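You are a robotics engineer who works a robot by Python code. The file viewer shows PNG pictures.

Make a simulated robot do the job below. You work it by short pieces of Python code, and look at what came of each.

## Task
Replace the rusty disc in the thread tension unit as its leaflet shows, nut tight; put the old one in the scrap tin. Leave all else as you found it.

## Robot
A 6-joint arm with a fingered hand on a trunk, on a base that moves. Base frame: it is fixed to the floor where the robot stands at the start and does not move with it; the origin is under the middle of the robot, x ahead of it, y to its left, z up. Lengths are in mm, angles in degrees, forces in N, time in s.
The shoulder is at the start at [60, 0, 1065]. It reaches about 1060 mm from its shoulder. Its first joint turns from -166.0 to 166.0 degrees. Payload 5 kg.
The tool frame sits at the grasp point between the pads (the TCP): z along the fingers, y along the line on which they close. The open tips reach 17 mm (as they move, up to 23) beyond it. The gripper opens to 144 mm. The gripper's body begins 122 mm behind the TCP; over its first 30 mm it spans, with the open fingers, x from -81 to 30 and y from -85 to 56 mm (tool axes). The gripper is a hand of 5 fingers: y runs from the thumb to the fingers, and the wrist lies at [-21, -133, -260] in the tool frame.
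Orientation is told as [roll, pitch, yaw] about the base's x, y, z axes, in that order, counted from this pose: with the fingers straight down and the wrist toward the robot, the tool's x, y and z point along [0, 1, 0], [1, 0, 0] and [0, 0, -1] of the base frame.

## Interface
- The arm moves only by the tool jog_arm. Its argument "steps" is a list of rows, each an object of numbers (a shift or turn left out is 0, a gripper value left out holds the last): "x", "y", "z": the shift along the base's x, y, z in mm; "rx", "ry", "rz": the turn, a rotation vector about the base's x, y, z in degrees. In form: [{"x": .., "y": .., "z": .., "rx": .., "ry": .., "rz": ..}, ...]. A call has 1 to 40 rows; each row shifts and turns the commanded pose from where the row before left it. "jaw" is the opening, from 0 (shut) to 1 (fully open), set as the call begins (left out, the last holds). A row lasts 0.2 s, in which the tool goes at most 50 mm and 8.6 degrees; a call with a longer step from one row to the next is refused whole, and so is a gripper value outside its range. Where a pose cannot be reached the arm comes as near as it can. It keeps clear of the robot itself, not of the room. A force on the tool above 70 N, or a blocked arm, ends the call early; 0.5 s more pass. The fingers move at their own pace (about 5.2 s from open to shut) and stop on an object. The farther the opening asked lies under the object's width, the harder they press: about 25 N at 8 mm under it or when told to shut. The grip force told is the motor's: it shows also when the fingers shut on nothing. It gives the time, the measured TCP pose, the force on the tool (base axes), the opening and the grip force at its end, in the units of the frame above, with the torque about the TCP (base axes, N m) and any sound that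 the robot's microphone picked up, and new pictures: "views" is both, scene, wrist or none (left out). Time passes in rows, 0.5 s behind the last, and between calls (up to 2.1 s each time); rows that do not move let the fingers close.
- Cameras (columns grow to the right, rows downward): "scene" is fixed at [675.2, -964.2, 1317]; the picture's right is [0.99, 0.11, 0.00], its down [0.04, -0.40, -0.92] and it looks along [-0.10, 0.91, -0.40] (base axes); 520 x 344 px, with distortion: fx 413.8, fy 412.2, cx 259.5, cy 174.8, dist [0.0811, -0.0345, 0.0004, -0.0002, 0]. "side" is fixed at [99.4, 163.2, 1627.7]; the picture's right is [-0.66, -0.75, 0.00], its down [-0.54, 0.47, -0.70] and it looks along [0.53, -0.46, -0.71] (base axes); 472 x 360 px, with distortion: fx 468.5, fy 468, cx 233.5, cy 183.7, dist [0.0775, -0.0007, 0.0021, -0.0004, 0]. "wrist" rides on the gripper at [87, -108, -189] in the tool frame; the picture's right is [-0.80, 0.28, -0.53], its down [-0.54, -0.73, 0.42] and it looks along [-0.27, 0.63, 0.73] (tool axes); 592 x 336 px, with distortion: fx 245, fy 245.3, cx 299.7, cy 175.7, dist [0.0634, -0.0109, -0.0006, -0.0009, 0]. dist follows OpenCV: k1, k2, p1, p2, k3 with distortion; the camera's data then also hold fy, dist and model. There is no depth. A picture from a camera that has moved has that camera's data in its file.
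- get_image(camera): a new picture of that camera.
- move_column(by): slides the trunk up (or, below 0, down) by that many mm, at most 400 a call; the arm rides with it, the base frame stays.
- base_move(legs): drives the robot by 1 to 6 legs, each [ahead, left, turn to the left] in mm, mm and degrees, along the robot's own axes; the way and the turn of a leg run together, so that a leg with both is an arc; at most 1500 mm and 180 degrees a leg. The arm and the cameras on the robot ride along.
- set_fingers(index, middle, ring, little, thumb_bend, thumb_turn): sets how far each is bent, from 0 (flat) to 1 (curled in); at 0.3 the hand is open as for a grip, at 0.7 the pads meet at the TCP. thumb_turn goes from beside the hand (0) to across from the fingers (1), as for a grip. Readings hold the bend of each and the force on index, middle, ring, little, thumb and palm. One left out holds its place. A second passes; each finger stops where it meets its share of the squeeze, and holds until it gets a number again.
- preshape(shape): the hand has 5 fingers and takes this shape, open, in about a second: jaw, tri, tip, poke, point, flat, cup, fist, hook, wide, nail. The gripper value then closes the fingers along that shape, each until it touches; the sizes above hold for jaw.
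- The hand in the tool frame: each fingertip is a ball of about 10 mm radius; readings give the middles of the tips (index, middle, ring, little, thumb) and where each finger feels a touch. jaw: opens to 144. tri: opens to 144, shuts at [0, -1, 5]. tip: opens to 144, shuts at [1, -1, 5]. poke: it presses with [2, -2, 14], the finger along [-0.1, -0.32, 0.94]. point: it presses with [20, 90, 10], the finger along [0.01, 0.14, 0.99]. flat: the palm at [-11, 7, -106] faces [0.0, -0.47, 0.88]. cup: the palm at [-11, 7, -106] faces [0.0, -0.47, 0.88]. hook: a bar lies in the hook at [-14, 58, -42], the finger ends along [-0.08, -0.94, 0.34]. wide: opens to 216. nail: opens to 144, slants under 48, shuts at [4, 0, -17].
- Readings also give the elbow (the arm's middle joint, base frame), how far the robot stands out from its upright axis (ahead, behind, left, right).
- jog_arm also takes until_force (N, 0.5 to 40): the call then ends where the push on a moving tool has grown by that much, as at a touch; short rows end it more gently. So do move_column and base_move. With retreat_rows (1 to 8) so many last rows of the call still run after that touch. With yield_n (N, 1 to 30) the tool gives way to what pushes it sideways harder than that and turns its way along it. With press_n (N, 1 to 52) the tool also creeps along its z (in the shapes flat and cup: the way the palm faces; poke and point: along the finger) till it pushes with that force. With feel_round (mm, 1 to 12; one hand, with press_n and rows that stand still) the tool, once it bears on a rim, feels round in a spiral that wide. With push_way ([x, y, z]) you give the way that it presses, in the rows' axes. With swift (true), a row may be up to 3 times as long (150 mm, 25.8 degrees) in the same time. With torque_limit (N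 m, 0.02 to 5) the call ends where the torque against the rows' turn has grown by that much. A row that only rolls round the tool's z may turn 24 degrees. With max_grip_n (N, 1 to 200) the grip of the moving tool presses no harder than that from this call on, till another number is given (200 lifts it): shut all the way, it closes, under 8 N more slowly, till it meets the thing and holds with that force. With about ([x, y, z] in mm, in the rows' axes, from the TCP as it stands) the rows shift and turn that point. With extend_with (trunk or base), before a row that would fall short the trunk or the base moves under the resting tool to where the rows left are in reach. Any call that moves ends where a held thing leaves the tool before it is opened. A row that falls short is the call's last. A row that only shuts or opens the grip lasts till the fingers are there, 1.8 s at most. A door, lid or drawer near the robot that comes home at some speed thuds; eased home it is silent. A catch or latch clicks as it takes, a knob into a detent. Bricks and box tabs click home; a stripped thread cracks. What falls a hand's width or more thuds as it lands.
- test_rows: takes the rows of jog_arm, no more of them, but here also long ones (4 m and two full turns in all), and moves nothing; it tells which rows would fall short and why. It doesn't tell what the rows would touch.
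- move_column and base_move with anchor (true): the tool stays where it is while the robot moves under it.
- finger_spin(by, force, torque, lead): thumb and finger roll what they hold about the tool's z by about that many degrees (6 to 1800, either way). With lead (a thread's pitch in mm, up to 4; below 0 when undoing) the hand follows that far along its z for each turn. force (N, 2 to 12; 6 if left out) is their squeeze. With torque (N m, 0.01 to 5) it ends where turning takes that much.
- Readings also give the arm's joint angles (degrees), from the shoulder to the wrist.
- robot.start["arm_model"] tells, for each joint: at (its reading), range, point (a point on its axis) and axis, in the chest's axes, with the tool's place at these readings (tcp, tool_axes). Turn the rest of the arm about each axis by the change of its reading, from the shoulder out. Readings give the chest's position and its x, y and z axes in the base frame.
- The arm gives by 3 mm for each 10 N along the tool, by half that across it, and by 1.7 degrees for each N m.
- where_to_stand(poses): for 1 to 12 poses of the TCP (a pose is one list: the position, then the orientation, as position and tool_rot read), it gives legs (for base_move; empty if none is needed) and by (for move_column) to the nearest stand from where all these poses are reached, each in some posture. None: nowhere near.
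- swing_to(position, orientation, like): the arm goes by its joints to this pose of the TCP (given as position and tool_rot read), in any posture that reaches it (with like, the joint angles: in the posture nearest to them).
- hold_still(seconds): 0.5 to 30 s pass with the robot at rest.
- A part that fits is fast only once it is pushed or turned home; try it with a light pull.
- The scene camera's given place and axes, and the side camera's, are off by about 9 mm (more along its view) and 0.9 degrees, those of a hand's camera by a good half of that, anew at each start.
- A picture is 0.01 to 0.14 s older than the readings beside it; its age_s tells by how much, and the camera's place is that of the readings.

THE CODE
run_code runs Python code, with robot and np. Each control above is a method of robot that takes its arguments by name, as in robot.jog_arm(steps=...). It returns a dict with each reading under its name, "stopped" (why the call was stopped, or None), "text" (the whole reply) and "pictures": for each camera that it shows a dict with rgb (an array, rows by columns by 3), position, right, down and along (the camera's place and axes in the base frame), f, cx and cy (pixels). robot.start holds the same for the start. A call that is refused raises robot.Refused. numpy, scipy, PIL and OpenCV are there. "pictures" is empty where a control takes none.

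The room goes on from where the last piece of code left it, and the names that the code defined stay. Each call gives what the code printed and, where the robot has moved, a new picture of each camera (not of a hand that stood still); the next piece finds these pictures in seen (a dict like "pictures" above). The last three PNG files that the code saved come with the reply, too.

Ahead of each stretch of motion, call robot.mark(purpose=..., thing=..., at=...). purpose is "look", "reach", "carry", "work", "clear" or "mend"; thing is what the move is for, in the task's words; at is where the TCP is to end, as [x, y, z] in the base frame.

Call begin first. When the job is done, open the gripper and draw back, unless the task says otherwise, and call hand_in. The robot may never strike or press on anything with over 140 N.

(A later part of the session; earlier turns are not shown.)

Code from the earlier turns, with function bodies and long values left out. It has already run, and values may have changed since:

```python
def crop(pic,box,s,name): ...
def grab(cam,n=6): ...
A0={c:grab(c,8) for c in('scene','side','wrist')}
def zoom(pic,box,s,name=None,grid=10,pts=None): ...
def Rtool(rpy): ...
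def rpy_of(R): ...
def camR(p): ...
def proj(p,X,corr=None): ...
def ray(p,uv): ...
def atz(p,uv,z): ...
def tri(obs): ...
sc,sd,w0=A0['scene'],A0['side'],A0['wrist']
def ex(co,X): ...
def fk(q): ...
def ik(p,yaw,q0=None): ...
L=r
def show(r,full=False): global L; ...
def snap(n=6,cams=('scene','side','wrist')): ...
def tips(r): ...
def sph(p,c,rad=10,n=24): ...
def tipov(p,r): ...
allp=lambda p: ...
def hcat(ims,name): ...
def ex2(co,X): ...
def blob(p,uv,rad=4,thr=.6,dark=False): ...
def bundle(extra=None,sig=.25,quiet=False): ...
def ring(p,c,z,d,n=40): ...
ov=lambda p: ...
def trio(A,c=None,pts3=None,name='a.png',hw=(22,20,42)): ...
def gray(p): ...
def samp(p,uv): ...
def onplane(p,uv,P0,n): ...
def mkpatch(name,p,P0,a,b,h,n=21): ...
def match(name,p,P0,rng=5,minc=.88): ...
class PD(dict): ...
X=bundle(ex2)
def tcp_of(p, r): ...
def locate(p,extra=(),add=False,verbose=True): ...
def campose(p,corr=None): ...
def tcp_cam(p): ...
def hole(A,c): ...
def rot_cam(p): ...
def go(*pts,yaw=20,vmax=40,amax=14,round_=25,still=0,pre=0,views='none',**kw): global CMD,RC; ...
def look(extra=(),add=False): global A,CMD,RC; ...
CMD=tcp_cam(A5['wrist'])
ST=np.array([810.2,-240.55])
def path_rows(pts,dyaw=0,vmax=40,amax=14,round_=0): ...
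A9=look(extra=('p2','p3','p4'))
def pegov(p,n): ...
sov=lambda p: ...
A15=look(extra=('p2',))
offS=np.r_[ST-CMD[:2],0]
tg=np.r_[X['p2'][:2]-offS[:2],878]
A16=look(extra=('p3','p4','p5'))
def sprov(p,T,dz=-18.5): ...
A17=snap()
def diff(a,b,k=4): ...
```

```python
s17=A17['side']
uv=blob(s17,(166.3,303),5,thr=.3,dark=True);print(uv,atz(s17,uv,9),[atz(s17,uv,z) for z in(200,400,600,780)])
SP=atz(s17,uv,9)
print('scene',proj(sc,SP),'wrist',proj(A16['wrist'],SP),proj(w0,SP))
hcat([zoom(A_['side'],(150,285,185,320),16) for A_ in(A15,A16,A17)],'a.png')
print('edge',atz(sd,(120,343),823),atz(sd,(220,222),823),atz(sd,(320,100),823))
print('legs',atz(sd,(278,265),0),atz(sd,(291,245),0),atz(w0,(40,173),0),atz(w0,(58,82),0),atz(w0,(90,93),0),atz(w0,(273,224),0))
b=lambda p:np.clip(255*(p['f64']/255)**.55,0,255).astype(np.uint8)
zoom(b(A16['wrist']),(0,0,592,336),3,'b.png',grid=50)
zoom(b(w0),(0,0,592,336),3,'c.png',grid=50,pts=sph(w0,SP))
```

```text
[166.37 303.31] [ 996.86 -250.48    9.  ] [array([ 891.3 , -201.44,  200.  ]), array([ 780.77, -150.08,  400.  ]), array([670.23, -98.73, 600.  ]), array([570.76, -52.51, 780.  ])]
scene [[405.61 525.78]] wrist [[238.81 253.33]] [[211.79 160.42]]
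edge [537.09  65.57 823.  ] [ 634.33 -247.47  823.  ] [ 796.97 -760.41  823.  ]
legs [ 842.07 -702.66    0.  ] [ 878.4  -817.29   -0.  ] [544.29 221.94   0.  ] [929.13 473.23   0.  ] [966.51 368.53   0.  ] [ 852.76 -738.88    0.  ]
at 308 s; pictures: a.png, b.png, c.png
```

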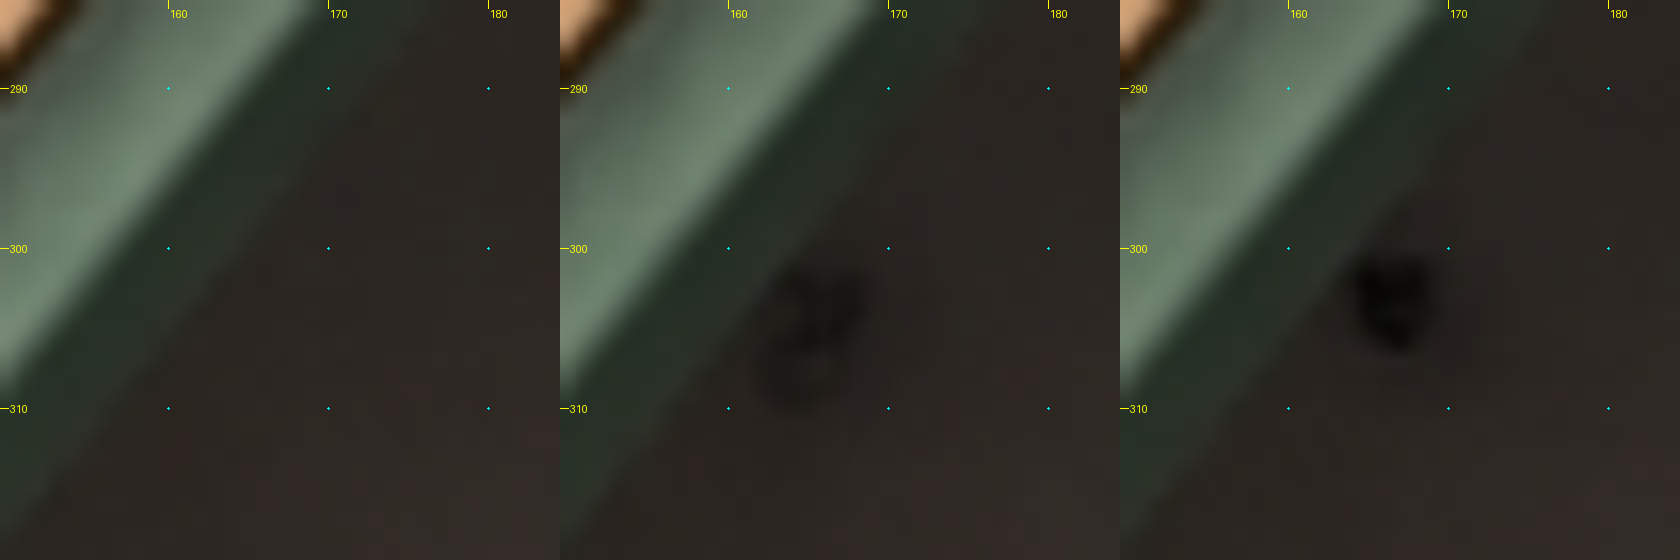

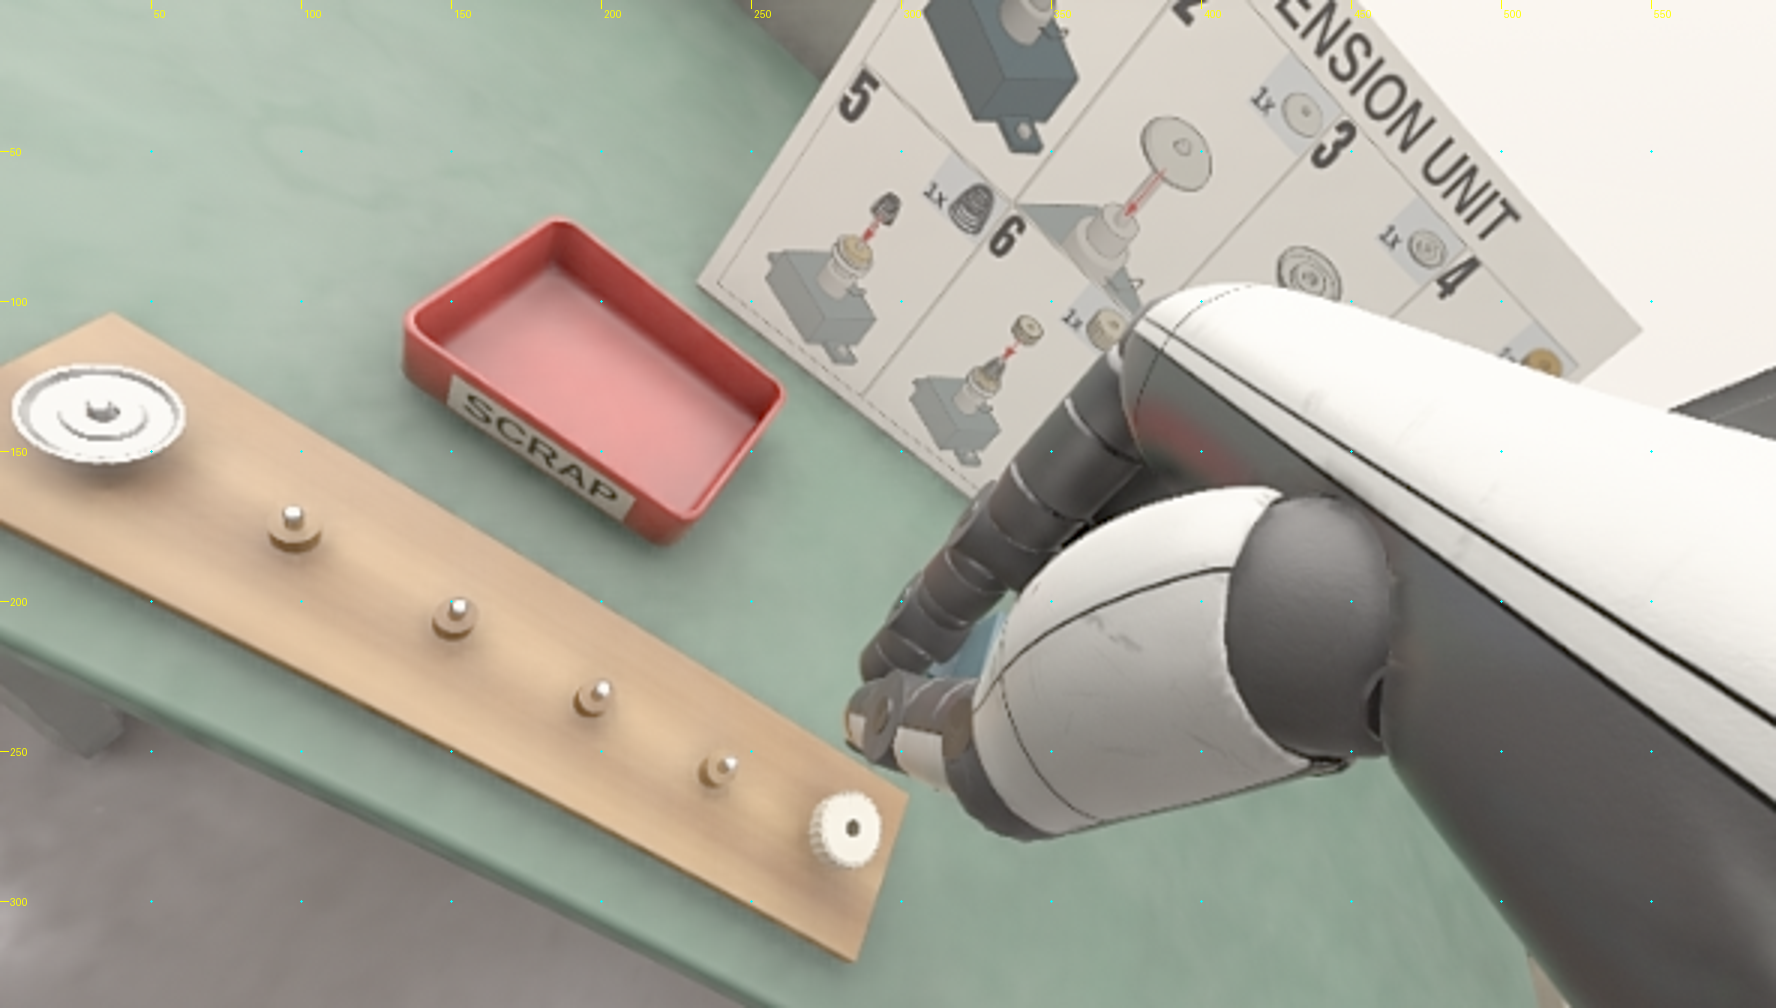

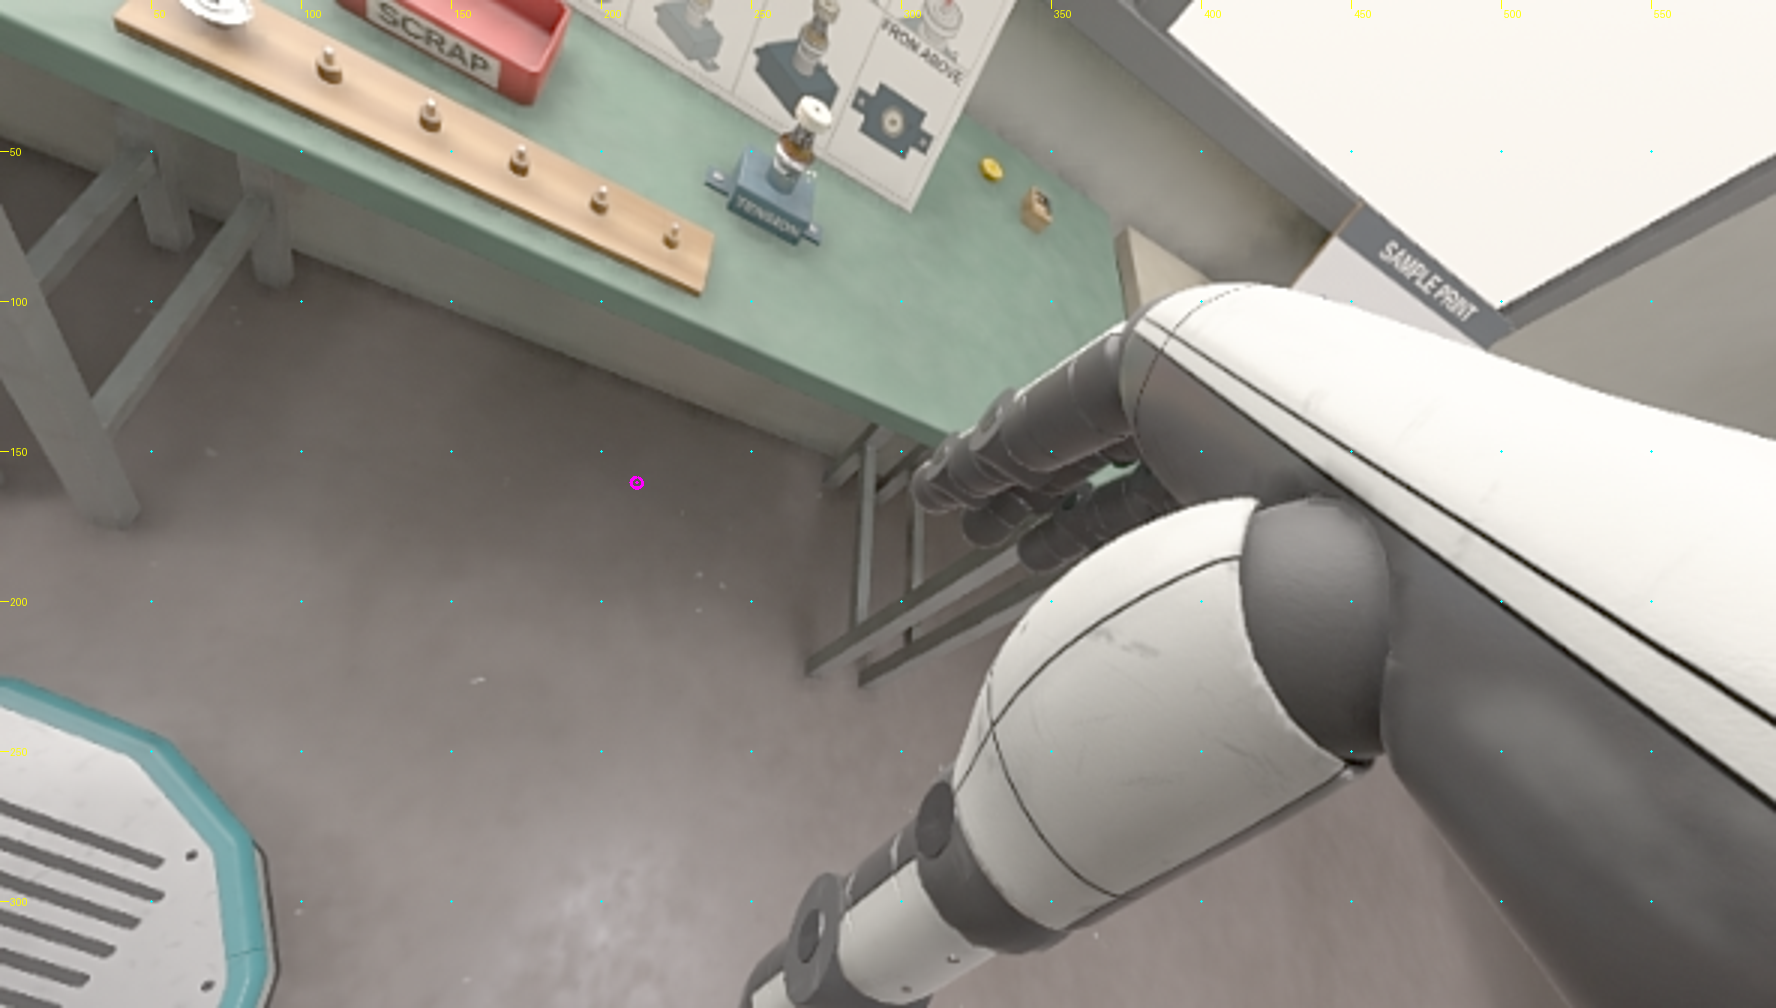

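```python
w16=A17['wrist'];locate(w16,extra=('p2','p3','p4','p5'),add=True)
locate(A9['wrist'],extra=('p2','p3','p4'),add=True)
X=bundle(ex2,quiet=True)
P6=X['p5']+(X['p5']-X['p1'])/4;print('P6',P6)
print(blob(A17['side'],(166.3,303),5,thr=.3,dark=True),blob(dict(grab('side',3)),(166.3,303),5,thr=.3,dark=True))
ST=X['nut'][:2].copy()
f=lambda p:np.vstack([ring(p,P6,845,33),ring(p,P6,845,16,24),ring(p,P6,850,4.5,12)])
hcat([zoom(w16,(0,112,68,162),13),zoom(w16,(0,112,68,162),13,pts=f(w16))],'a.png')
g=lambda p:np.vstack([ring(p,ST,898,24),ring(p,ST,893,33)])
hcat([zoom(b(A17['scene']),(353,210,376,245),25),zoom(b(A17['scene']),(353,210,376,245),25,pts=g(sc)),zoom(A17['scene'],(260,175,280,195),30,pts=f(sc))],'b.png')
hcat([zoom(A9['wrist'],(470,55,585,120),8),zoom(b(A15['wrist']),(250,215,295,262),16,pts=g(A15['wrist']))],'c.png')
```

```text
located [ 680.25 -160.3   946.31] n 12 rms 0.28 d [0.36 0.06 0.13 0.02 0.03 0.03] sd [0.38 0.4  0.23]
located [ 683.39 -206.21  868.2 ] n 8 rms 0.33 d [ 0.11  0.46 -0.07  0.05  0.04  0.07] sd [0.35 0.32 0.29]
cost 25.097022827337533
scene [ 6.33  5.32 -2.48  0.46  0.15 -0.21]
side [-3.72 -0.45  1.18  0.07 -0.51  0.12]
wrist [-0.56  1.27  6.12 -0.2   0.16 -0.01]
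v0 [-0.06  0.2   0.19 -0.01  0.02 -0.05]
v1 [-0.28 -0.35 -0.65  0.03 -0.05 -0.03]
v2 [ 1.03 -0.29  0.16  0.02  0.02 -0.02]
v3 [-1.04  0.32  0.43 -0.1  -0.01  0.03]
v4 [ 0.22 -0.09  0.12  0.    0.03  0.01]
v5 [ 0.08  0.33 -0.1   0.03  0.01  0.05]
p1 [ 683.11 -205.12  850.06] [0.7  0.67 0.85] 
p2 [ 666.4  -153.05  850.05] [0.72 0.69 0.85] 
p3 [ 649.62 -100.93  850.03] [0.76 0.74 0.86] 
p4 [632.83 -48.73 850.08] [0.82 0.81 0.86] 
p5 [616.06   3.47 850.03] [0.9  0.9  0.88] 
nut [ 810.15 -240.5   930.08] [0.72 0.67 0.84] 
B1 [ 726.14 -225.08  831.23] [0.73 0.68 0.89] 
B2 [ 660.27 -246.67  831.3 ] [0.75 0.72 0.89] 
B3 [556.24  74.55 831.26] [1.08 1.09 0.93] 
B4 [623.3   96.17 831.19] [1.19 1.13 0.93] 
sL [ 796.19 -195.63  828.51] [0.8  0.7  1.03] 
sR [ 824.56 -285.04  828.55] [0.9  0.96 1.03] 
U1 [ 772.98 -216.8   852.58] [0.72 0.67 0.88] 
U2 [ 793.16 -281.06  852.6 ] [0.76 0.73 0.88] 
L0 [1048.99 -170.57 1067.18] [1.19 1.01 1.06] 
L1 [1020.08 -128.05 1041.13] [1.16 0.97 1.04] 
L2 [928.13 -51.32 928.02] [1.03 0.9  1.03] 
L3 [1050.54 -225.21 1041.93] [1.49 1.   1.07] 
L4 [946.2  -28.58 969.69] [1.09 0.95 1.03] 
L5 [914.35 -11.35 925.7 ] [1.06 0.94 1.04] 
L6 [ 925.33 -157.72  868.3 ] [1.   0.82 1.07] 
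L7 [1036.47 -184.26 1039.19] [1.15 0.97 1.04] 
L8 [ 944.04 -107.46  925.26] [1.   0.86 1.  ] 
L9 [862.59  23.58 857.88] [1.03 0.97 1.07] 
L10 [ 967.66 -182.18  926.09] [1.04 0.86 1.04] 
L11 [1007.23 -175.81  995.16] [1.08 0.91 1.01] 
L12 [ 965.45 -114.61  957.46] [1.03 0.88 1.  ] 
L13 [893.22 -77.74 856.81] [0.95 0.84 1.02] 
P6 [599.3   55.62 850.02]
[166.37 303.31] [166.38 303.32]
at 308 s; pictures: a.png, b.png, c.png
```

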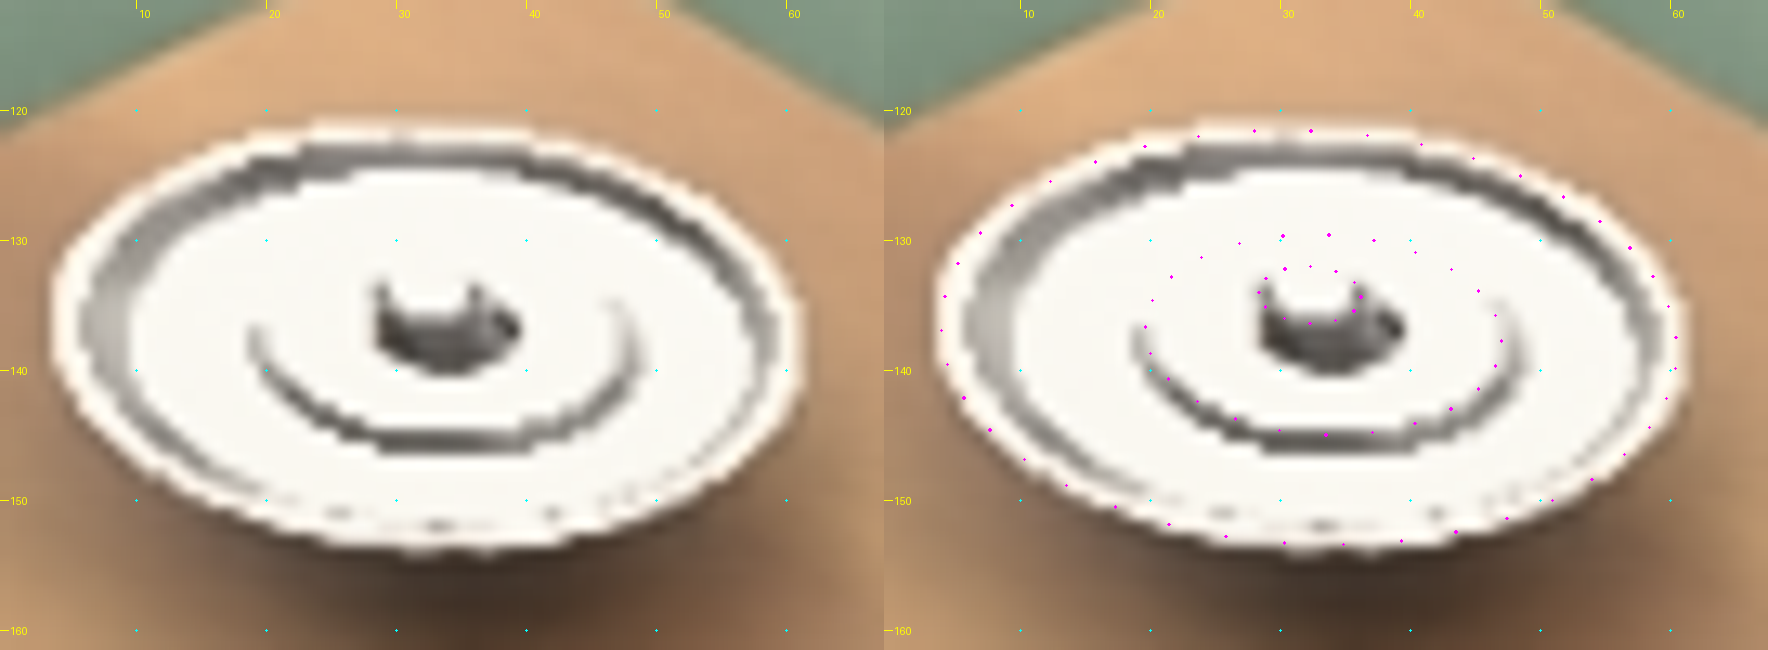

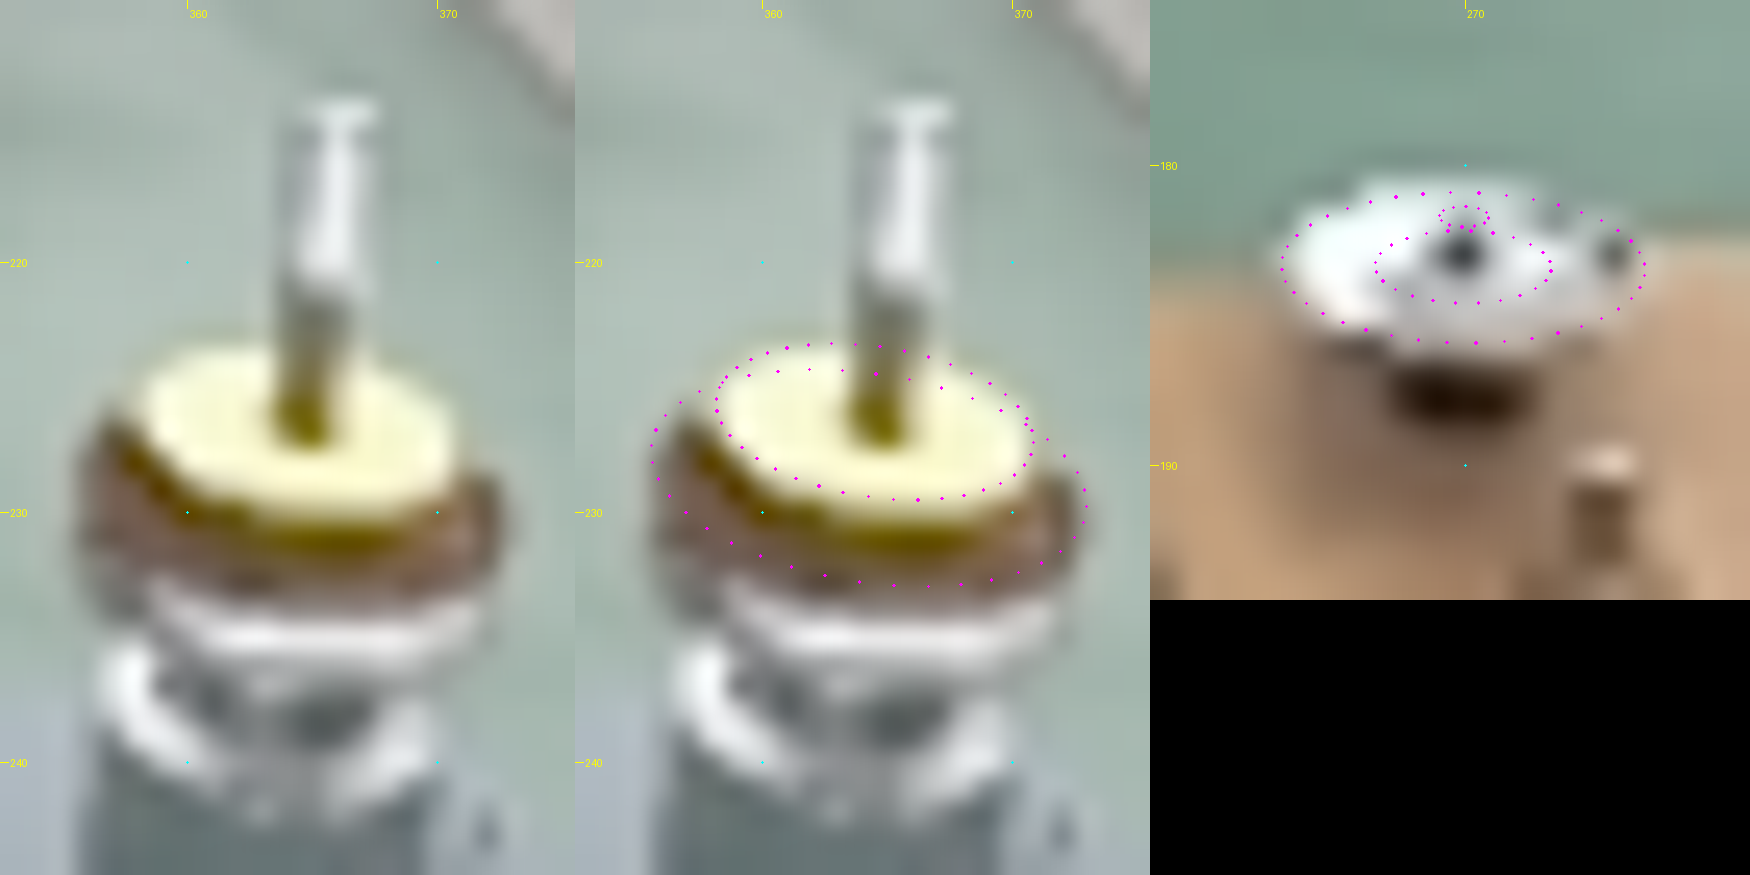

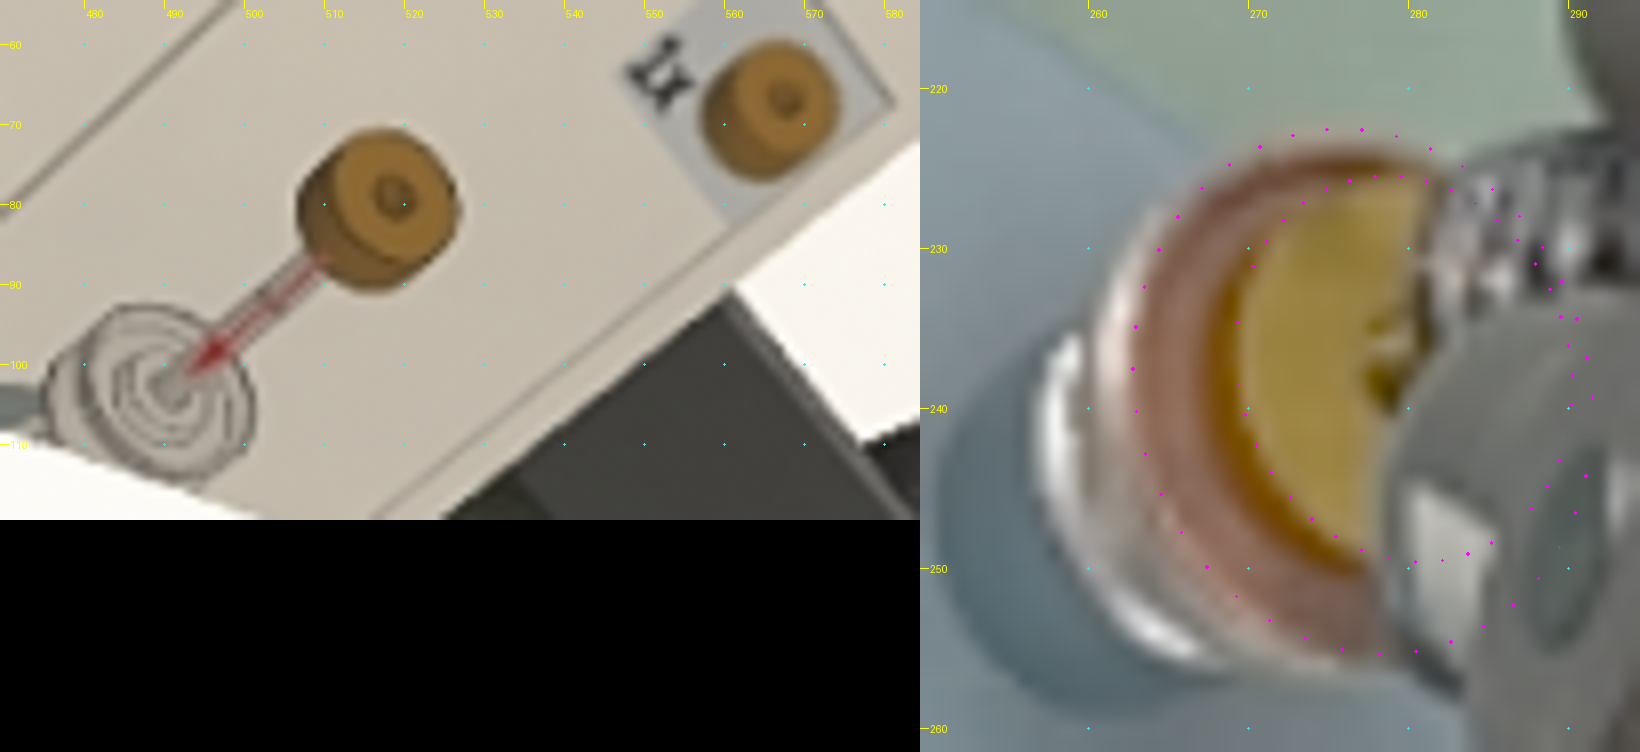

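```python
robot.mark(purpose='reach',thing='brass washer',at=[ST[0],ST[1],885])
r=robot.preshape(shape='nail');show(r);print(r['bend'],r['fingertips'])
tx=Rtool([0,0,20])[:,0];ty=Rtool([0,0,20])[:,1]
GN=np.r_[ST,0]-2*tx
r=go([GN[0]-50,GN[1]+30,965],[GN[0],GN[1],950],jaw=34/144,amax=9,vmax=20,round_=40,still=6);print(r['bend'],r['fingertips'])
A18=look(extra=('p2',))
trio(A18,c=CMD+[0,0,5],hw=(30,26,60),pts3=lambda p:tipov(p,L))
```

```text
t 308.9 stop None pos [679.9, -161.4, 945.8] [-0.2, 0.0, 20.2] F [0.3, 0.5, -0.5] T [-0.01, -0.01, -0.01] w 136.1 ff 0.0 [0.0, 0.0, 0.0, 0.0, 0.0, 0.0] tips [0.3, 75.5, 6.2] [0.1, -79.6, 3.2]
[0.32, 0.94, 0.95, 0.97, 0.32, 0.97] [[0.3, 75.5, 6.2], [-13.3, -5.5, -67.6], [-34.7, -9.7, -77.8], [-52.4, -9.9, -89.6], [0.1, -79.6, 3.2]]
t 312.4 stop None pos [810.2, -241.9, 950.5] [-0.2, 0.0, 20.2] F [0.3, 0.2, -0.4] T [-0.01, 0.01, -0.04] w 35.3 ff 0.1 [0.0, 0.0, 0.1, 0.0, 0.1, 0.0] tips [3.4, 27.9, -16.2] [3.2, -27.7, -18.1]
   mean force [0.02, -0.08, -0.19]
   joints allow a turn about the tool's z of [110.0, -20.0]
[0.71, 0.93, 0.95, 0.96, 0.48, 1.0] [[3.4, 27.9, -16.2], [-13.3, -5.4, -66.5], [-34.7, -9.7, -77.8], [-51.7, -11.5, -87.4], [3.2, -27.7, -18.1]]
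located [ 810.23 -242.06  950.32] n 13 rms 0.21 d [ 0.19  0.67  0.98 -0.01  0.01  0.07] sd [0.29 0.34 0.11]
rpy [-0.15 -0.15 20.1 ]
at 312 s; pictures: scene, wrist, side, a.png
```

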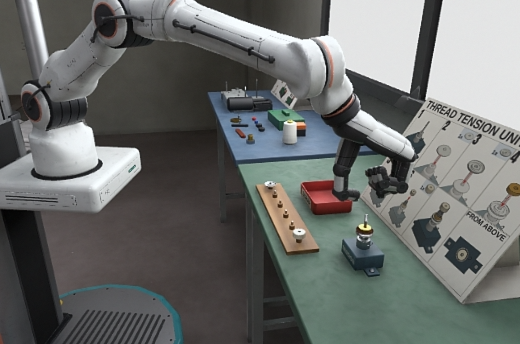

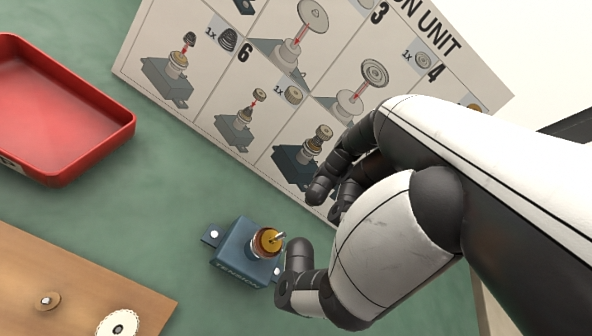

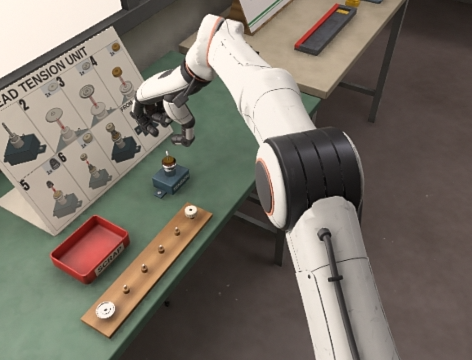

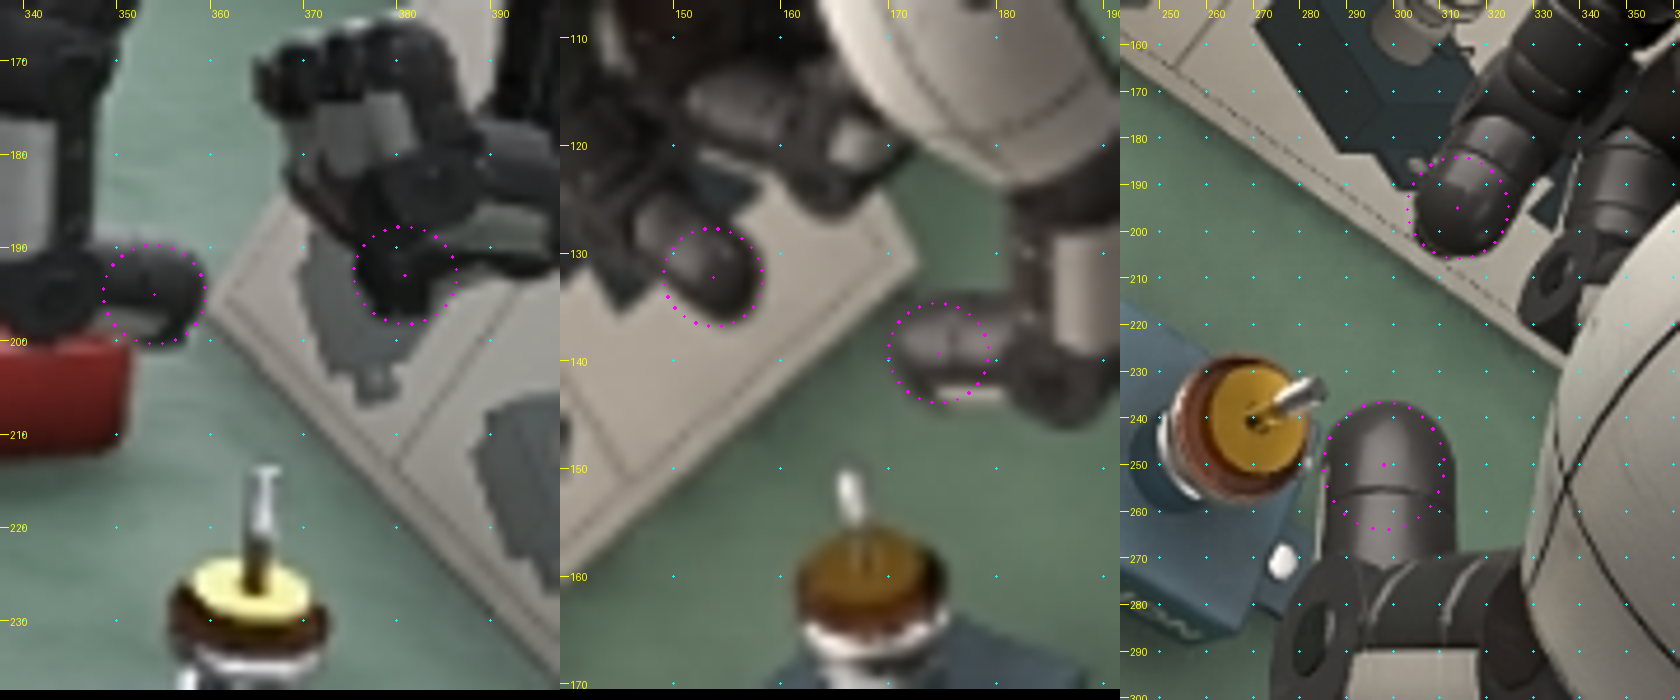

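```python
GN=np.r_[ST,0]-3.1*tx
r=go([GN[0],GN[1],925],[GN[0],GN[1],896],jaw=28/144,amax=6,vmax=12,round_=0)
A19=look(extra=('p2',))
trio(A19,c=[*ST,905],hw=(20,18,42),pts3=lambda p:np.vstack([tipov(p,L),g(p)]))
print(GN)
```

```text
t 314.3 stop None pos [811.0, -243.5, 896.0] [-0.1, 0.0, 20.2] F [0.1, 0.1, 0.1] T [-0.03, 0.0, -0.02] w 26.6 ff 0.0 [0.0, 0.0, 0.0, 0.0, 0.1, 0.0] tips [2.9, 23.5, -15.2] [3.1, -25.3, -17.6]
   joints allow a turn about the tool's z of [30.0, -20.0]
located [ 810.85 -243.55  895.46] n 10 rms 0.46 d [ 0.32  0.43 -0.88 -0.04 -0.01  0.11] sd [0.26 0.3  0.11]
rpy [-0.13 -0.12 20.11]
[ 811.21 -243.42    0.  ]
at 314 s; pictures: scene, wrist, side, a.png
```

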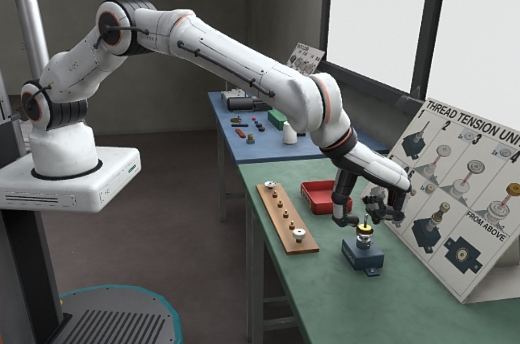

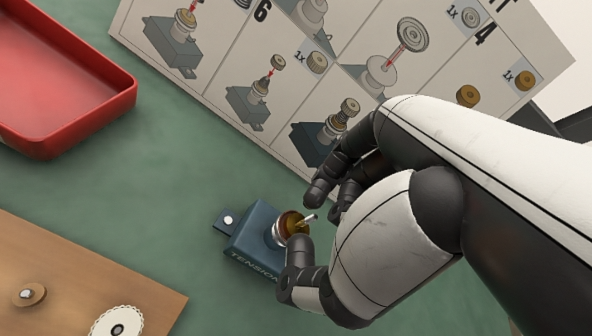

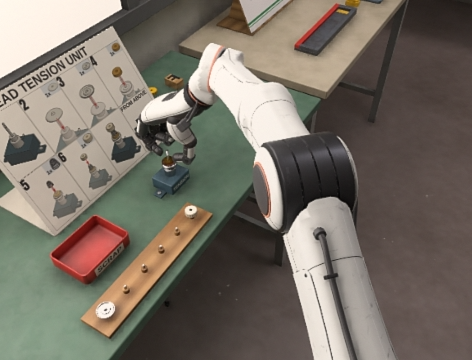

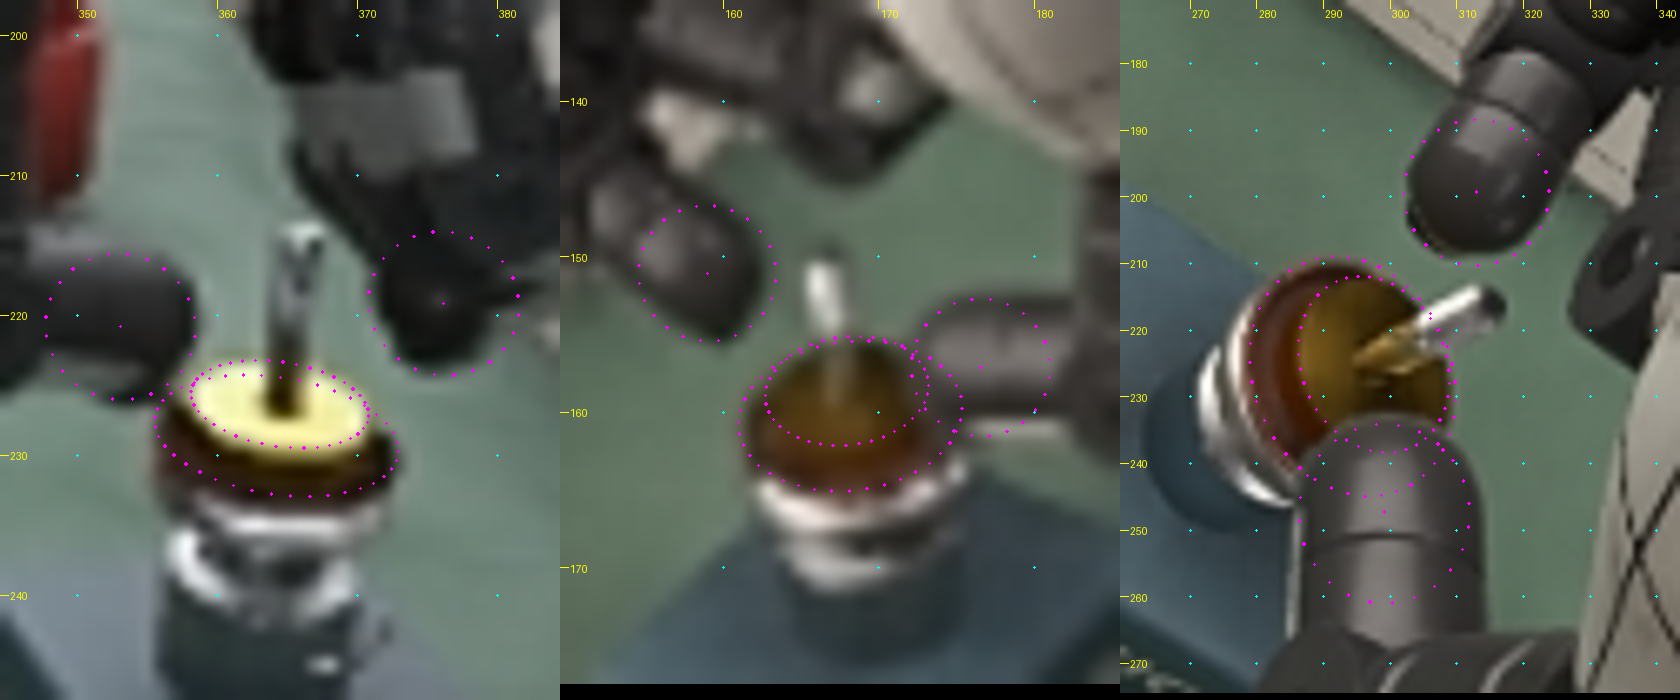

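```python
r=go([GN[0]+.3,GN[1]+.1,884.3],amax=2,vmax=2,until_force=2)
A20=look(extra=('p2',))
trio(A20,c=[*ST,900],hw=(20,18,42))
```

```text
t 316.0 stop None pos [811.9, -244.5, 885.2] [-0.1, 0.0, 19.6] F [-0.5, 0.2, 0.1] T [-0.01, -0.01, 0.02] w 26.6 ff 0.1 [0.0, 0.0, 0.1, 0.1, 0.0, 0.0] tips [2.9, 23.5, -15.2] [3.1, -25.3, -17.6]
   joints allow a turn about the tool's z of [30.0, -20.0]
located [ 811.53 -243.39  884.66] n 10 rms 0.5 d [-0.8   0.22 -0.62  0.03 -0.04 -0.01] sd [0.24 0.28 0.1 ]
rpy [-0.06 -0.02 19.63]
at 316 s; pictures: scene, wrist, side, a.png
```

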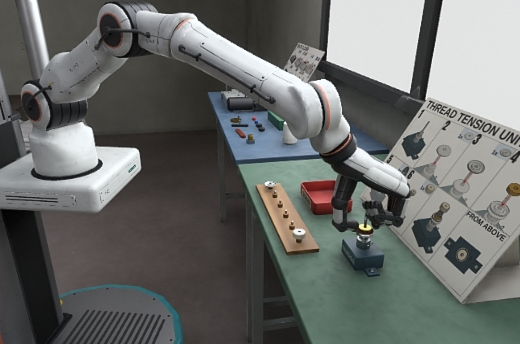

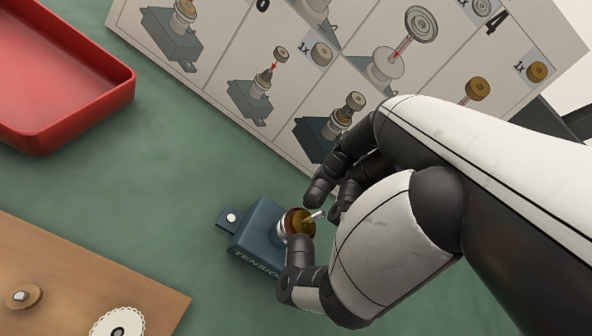

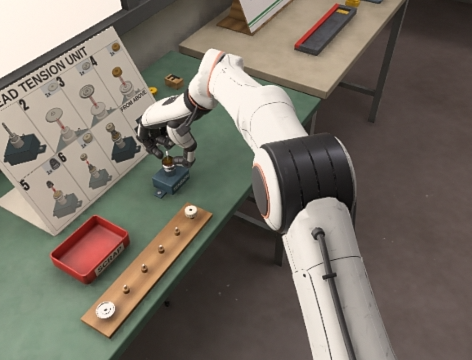

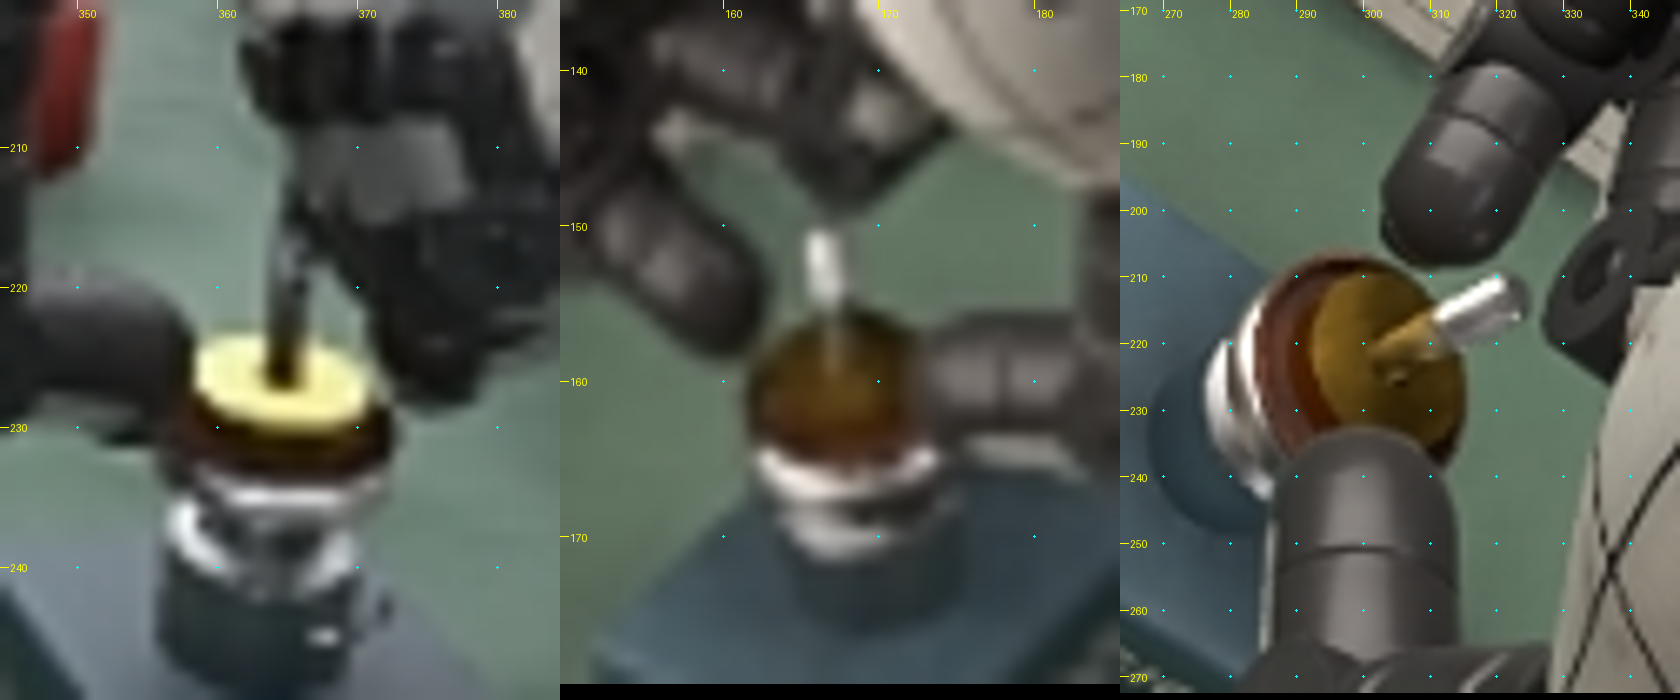

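```python
r=robot.jog_arm(steps=[dict(x=0)]*3,jaw=0,max_grip_n=4,views='none');show(r)
A21=look(extra=('p2',))
trio(A21,c=[*ST,900],hw=(20,18,42))
```

```text
t 317.5 stop None pos [812.3, -245.3, 884.1] [-0.1, -0.1, 19.6] F [3.2, 0.6, 1.1] T [0.0, -0.01, 0.0] w 16.3 ff 4.1 [4.7, 0.0, 0.0, 0.0, 1.6, 0.0] tips [3.9, 17.7, -16.1] [2.8, -20.7, -17.7]
   mean force [1.29, 0.31, 0.89]
   touch [[0.9, 11.5, -9.4], None, None, None, [3.7, -12.8, -8.2]]
   joints allow a turn about the tool's z of [30.0, -20.0]
located [ 812.26 -243.26  885.5 ] n 10 rms 0.47 d [-0.56  0.36 -0.04 -0.09  0.06 -0.02] sd [0.24 0.29 0.1 ]
rpy [-0.06 -0.07 19.64]
at 318 s; pictures: scene, wrist, side, a.png
```

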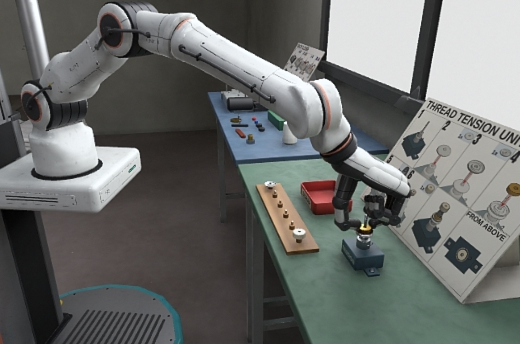

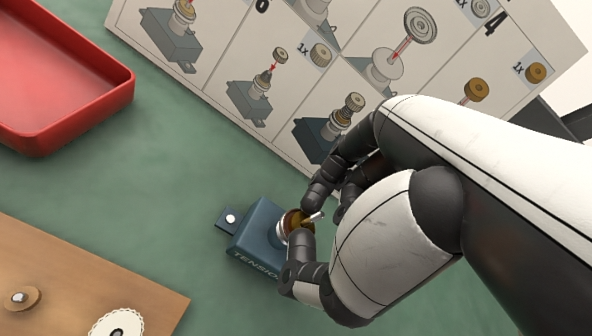

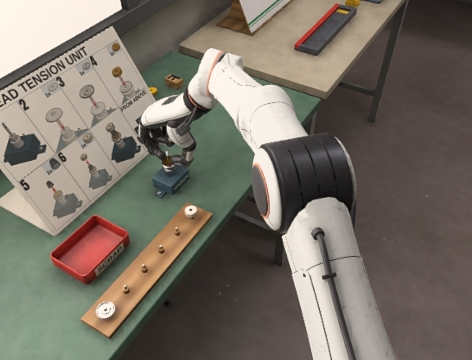

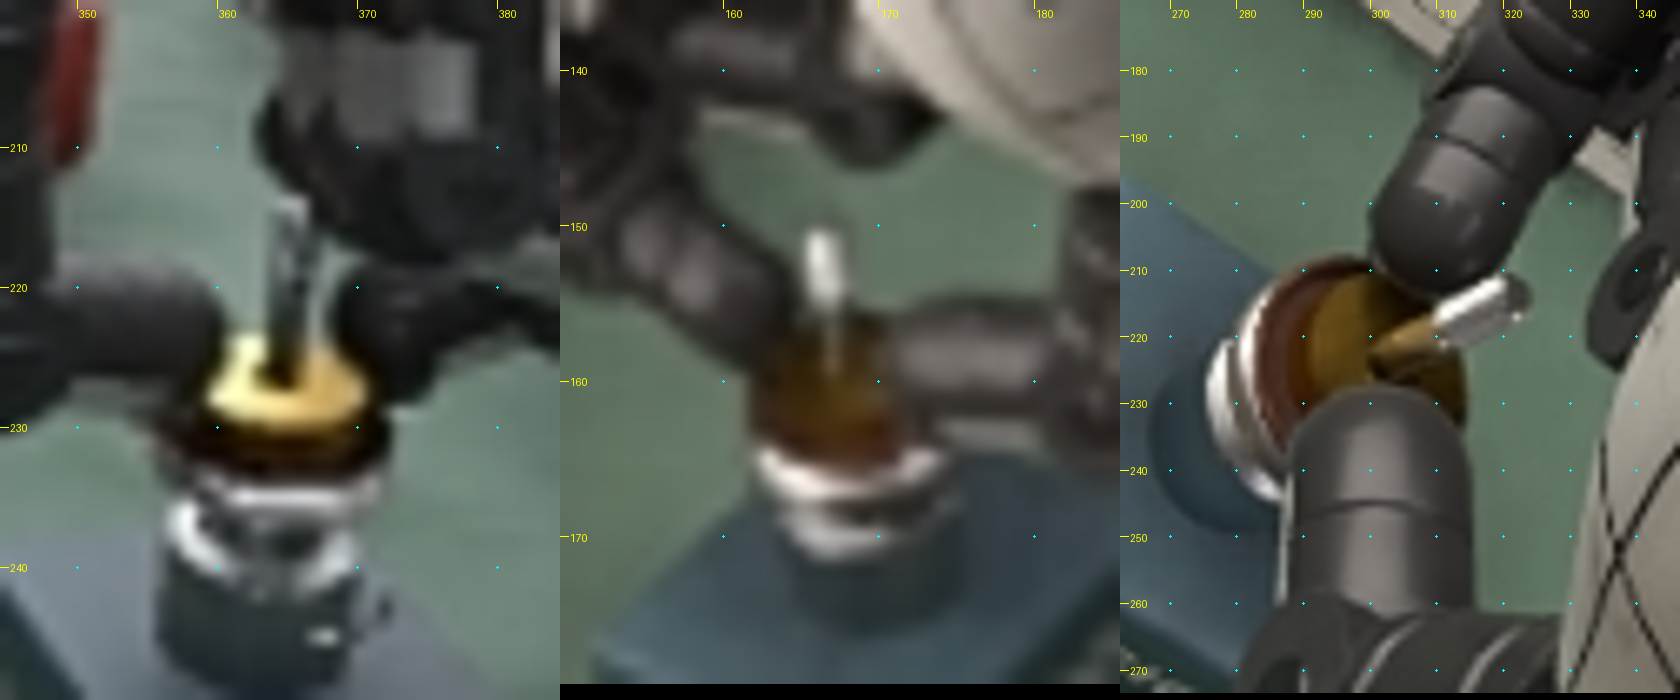

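```python
WAS_T=CMD.copy()
robot.mark(purpose='carry',thing='brass washer',at=[X['p2'][0]+1,X['p2'][1]-3,833])
r=go(CMD+.0*ty+[0,0,1],CMD+.0*ty+[0,0,17],amax=2,vmax=4,yaw=None,round_=0)
A22=look(extra=('p2',))
r=robot.hold_still(seconds=2);show(r)
A23=look(extra=('p2',))
trio(A22,c=[*ST,910],hw=(18,16,34));trio(A23,c=[*ST,910],hw=(18,16,34),name='b.png')
```

```text
t 320.1 stop stopped in row 7: the held thing left the tool; the commanded pose is now the measured one pos [812.0, -244.6, 903.7] [-0.1, 0.0, 19.6] F [0.2, 0.3, 0.5] T [-0.01, -0.04, -0.01] w 13.1 ff 0.0 [0.1, 0.1, 0.1, 0.0, 0.0, 0.0] tips [4.6, 14.0, -17.2] [3.6, -18.9, -18.3]
   joints allow a turn about the tool's z of [30.0, -20.0]
   stopped in row 7 the held thing left the tool; the commanded pose is now the measured one
located [ 811.54 -243.1   901.13] n 11 rms 0.36 d [ 0.31 -0.34  0.15  0.02  0.1   0.04] sd [0.24 0.28 0.1 ]
rpy [-0.02 -0.   19.63]
t 322.4 stop None pos [811.7, -243.0, 901.9] [-0.1, 0.0, 19.6] F [1.9, 1.7, -1.0] T [-0.04, 0.02, -0.02] w 1.3 ff 3.8 [4.3, 0.0, 0.0, 0.0, 1.9, 0.0] tips [4.8, 10.3, -16.3] [2.4, -13.3, -19.0]
   mean force [1.79, 0.73, 0.02]
   touch [[3.0, 2.1, -15.0], None, None, None, [2.2, -3.1, -17.9]]
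located [ 811.96 -242.71  901.02] n 11 rms 0.36 d [ 0.33 -0.47  0.17  0.01  0.1   0.03] sd [0.24 0.28 0.1 ]
rpy [-0.05  0.06 19.62]
at 322 s; pictures: scene, wrist, side, a.png, b.png
```

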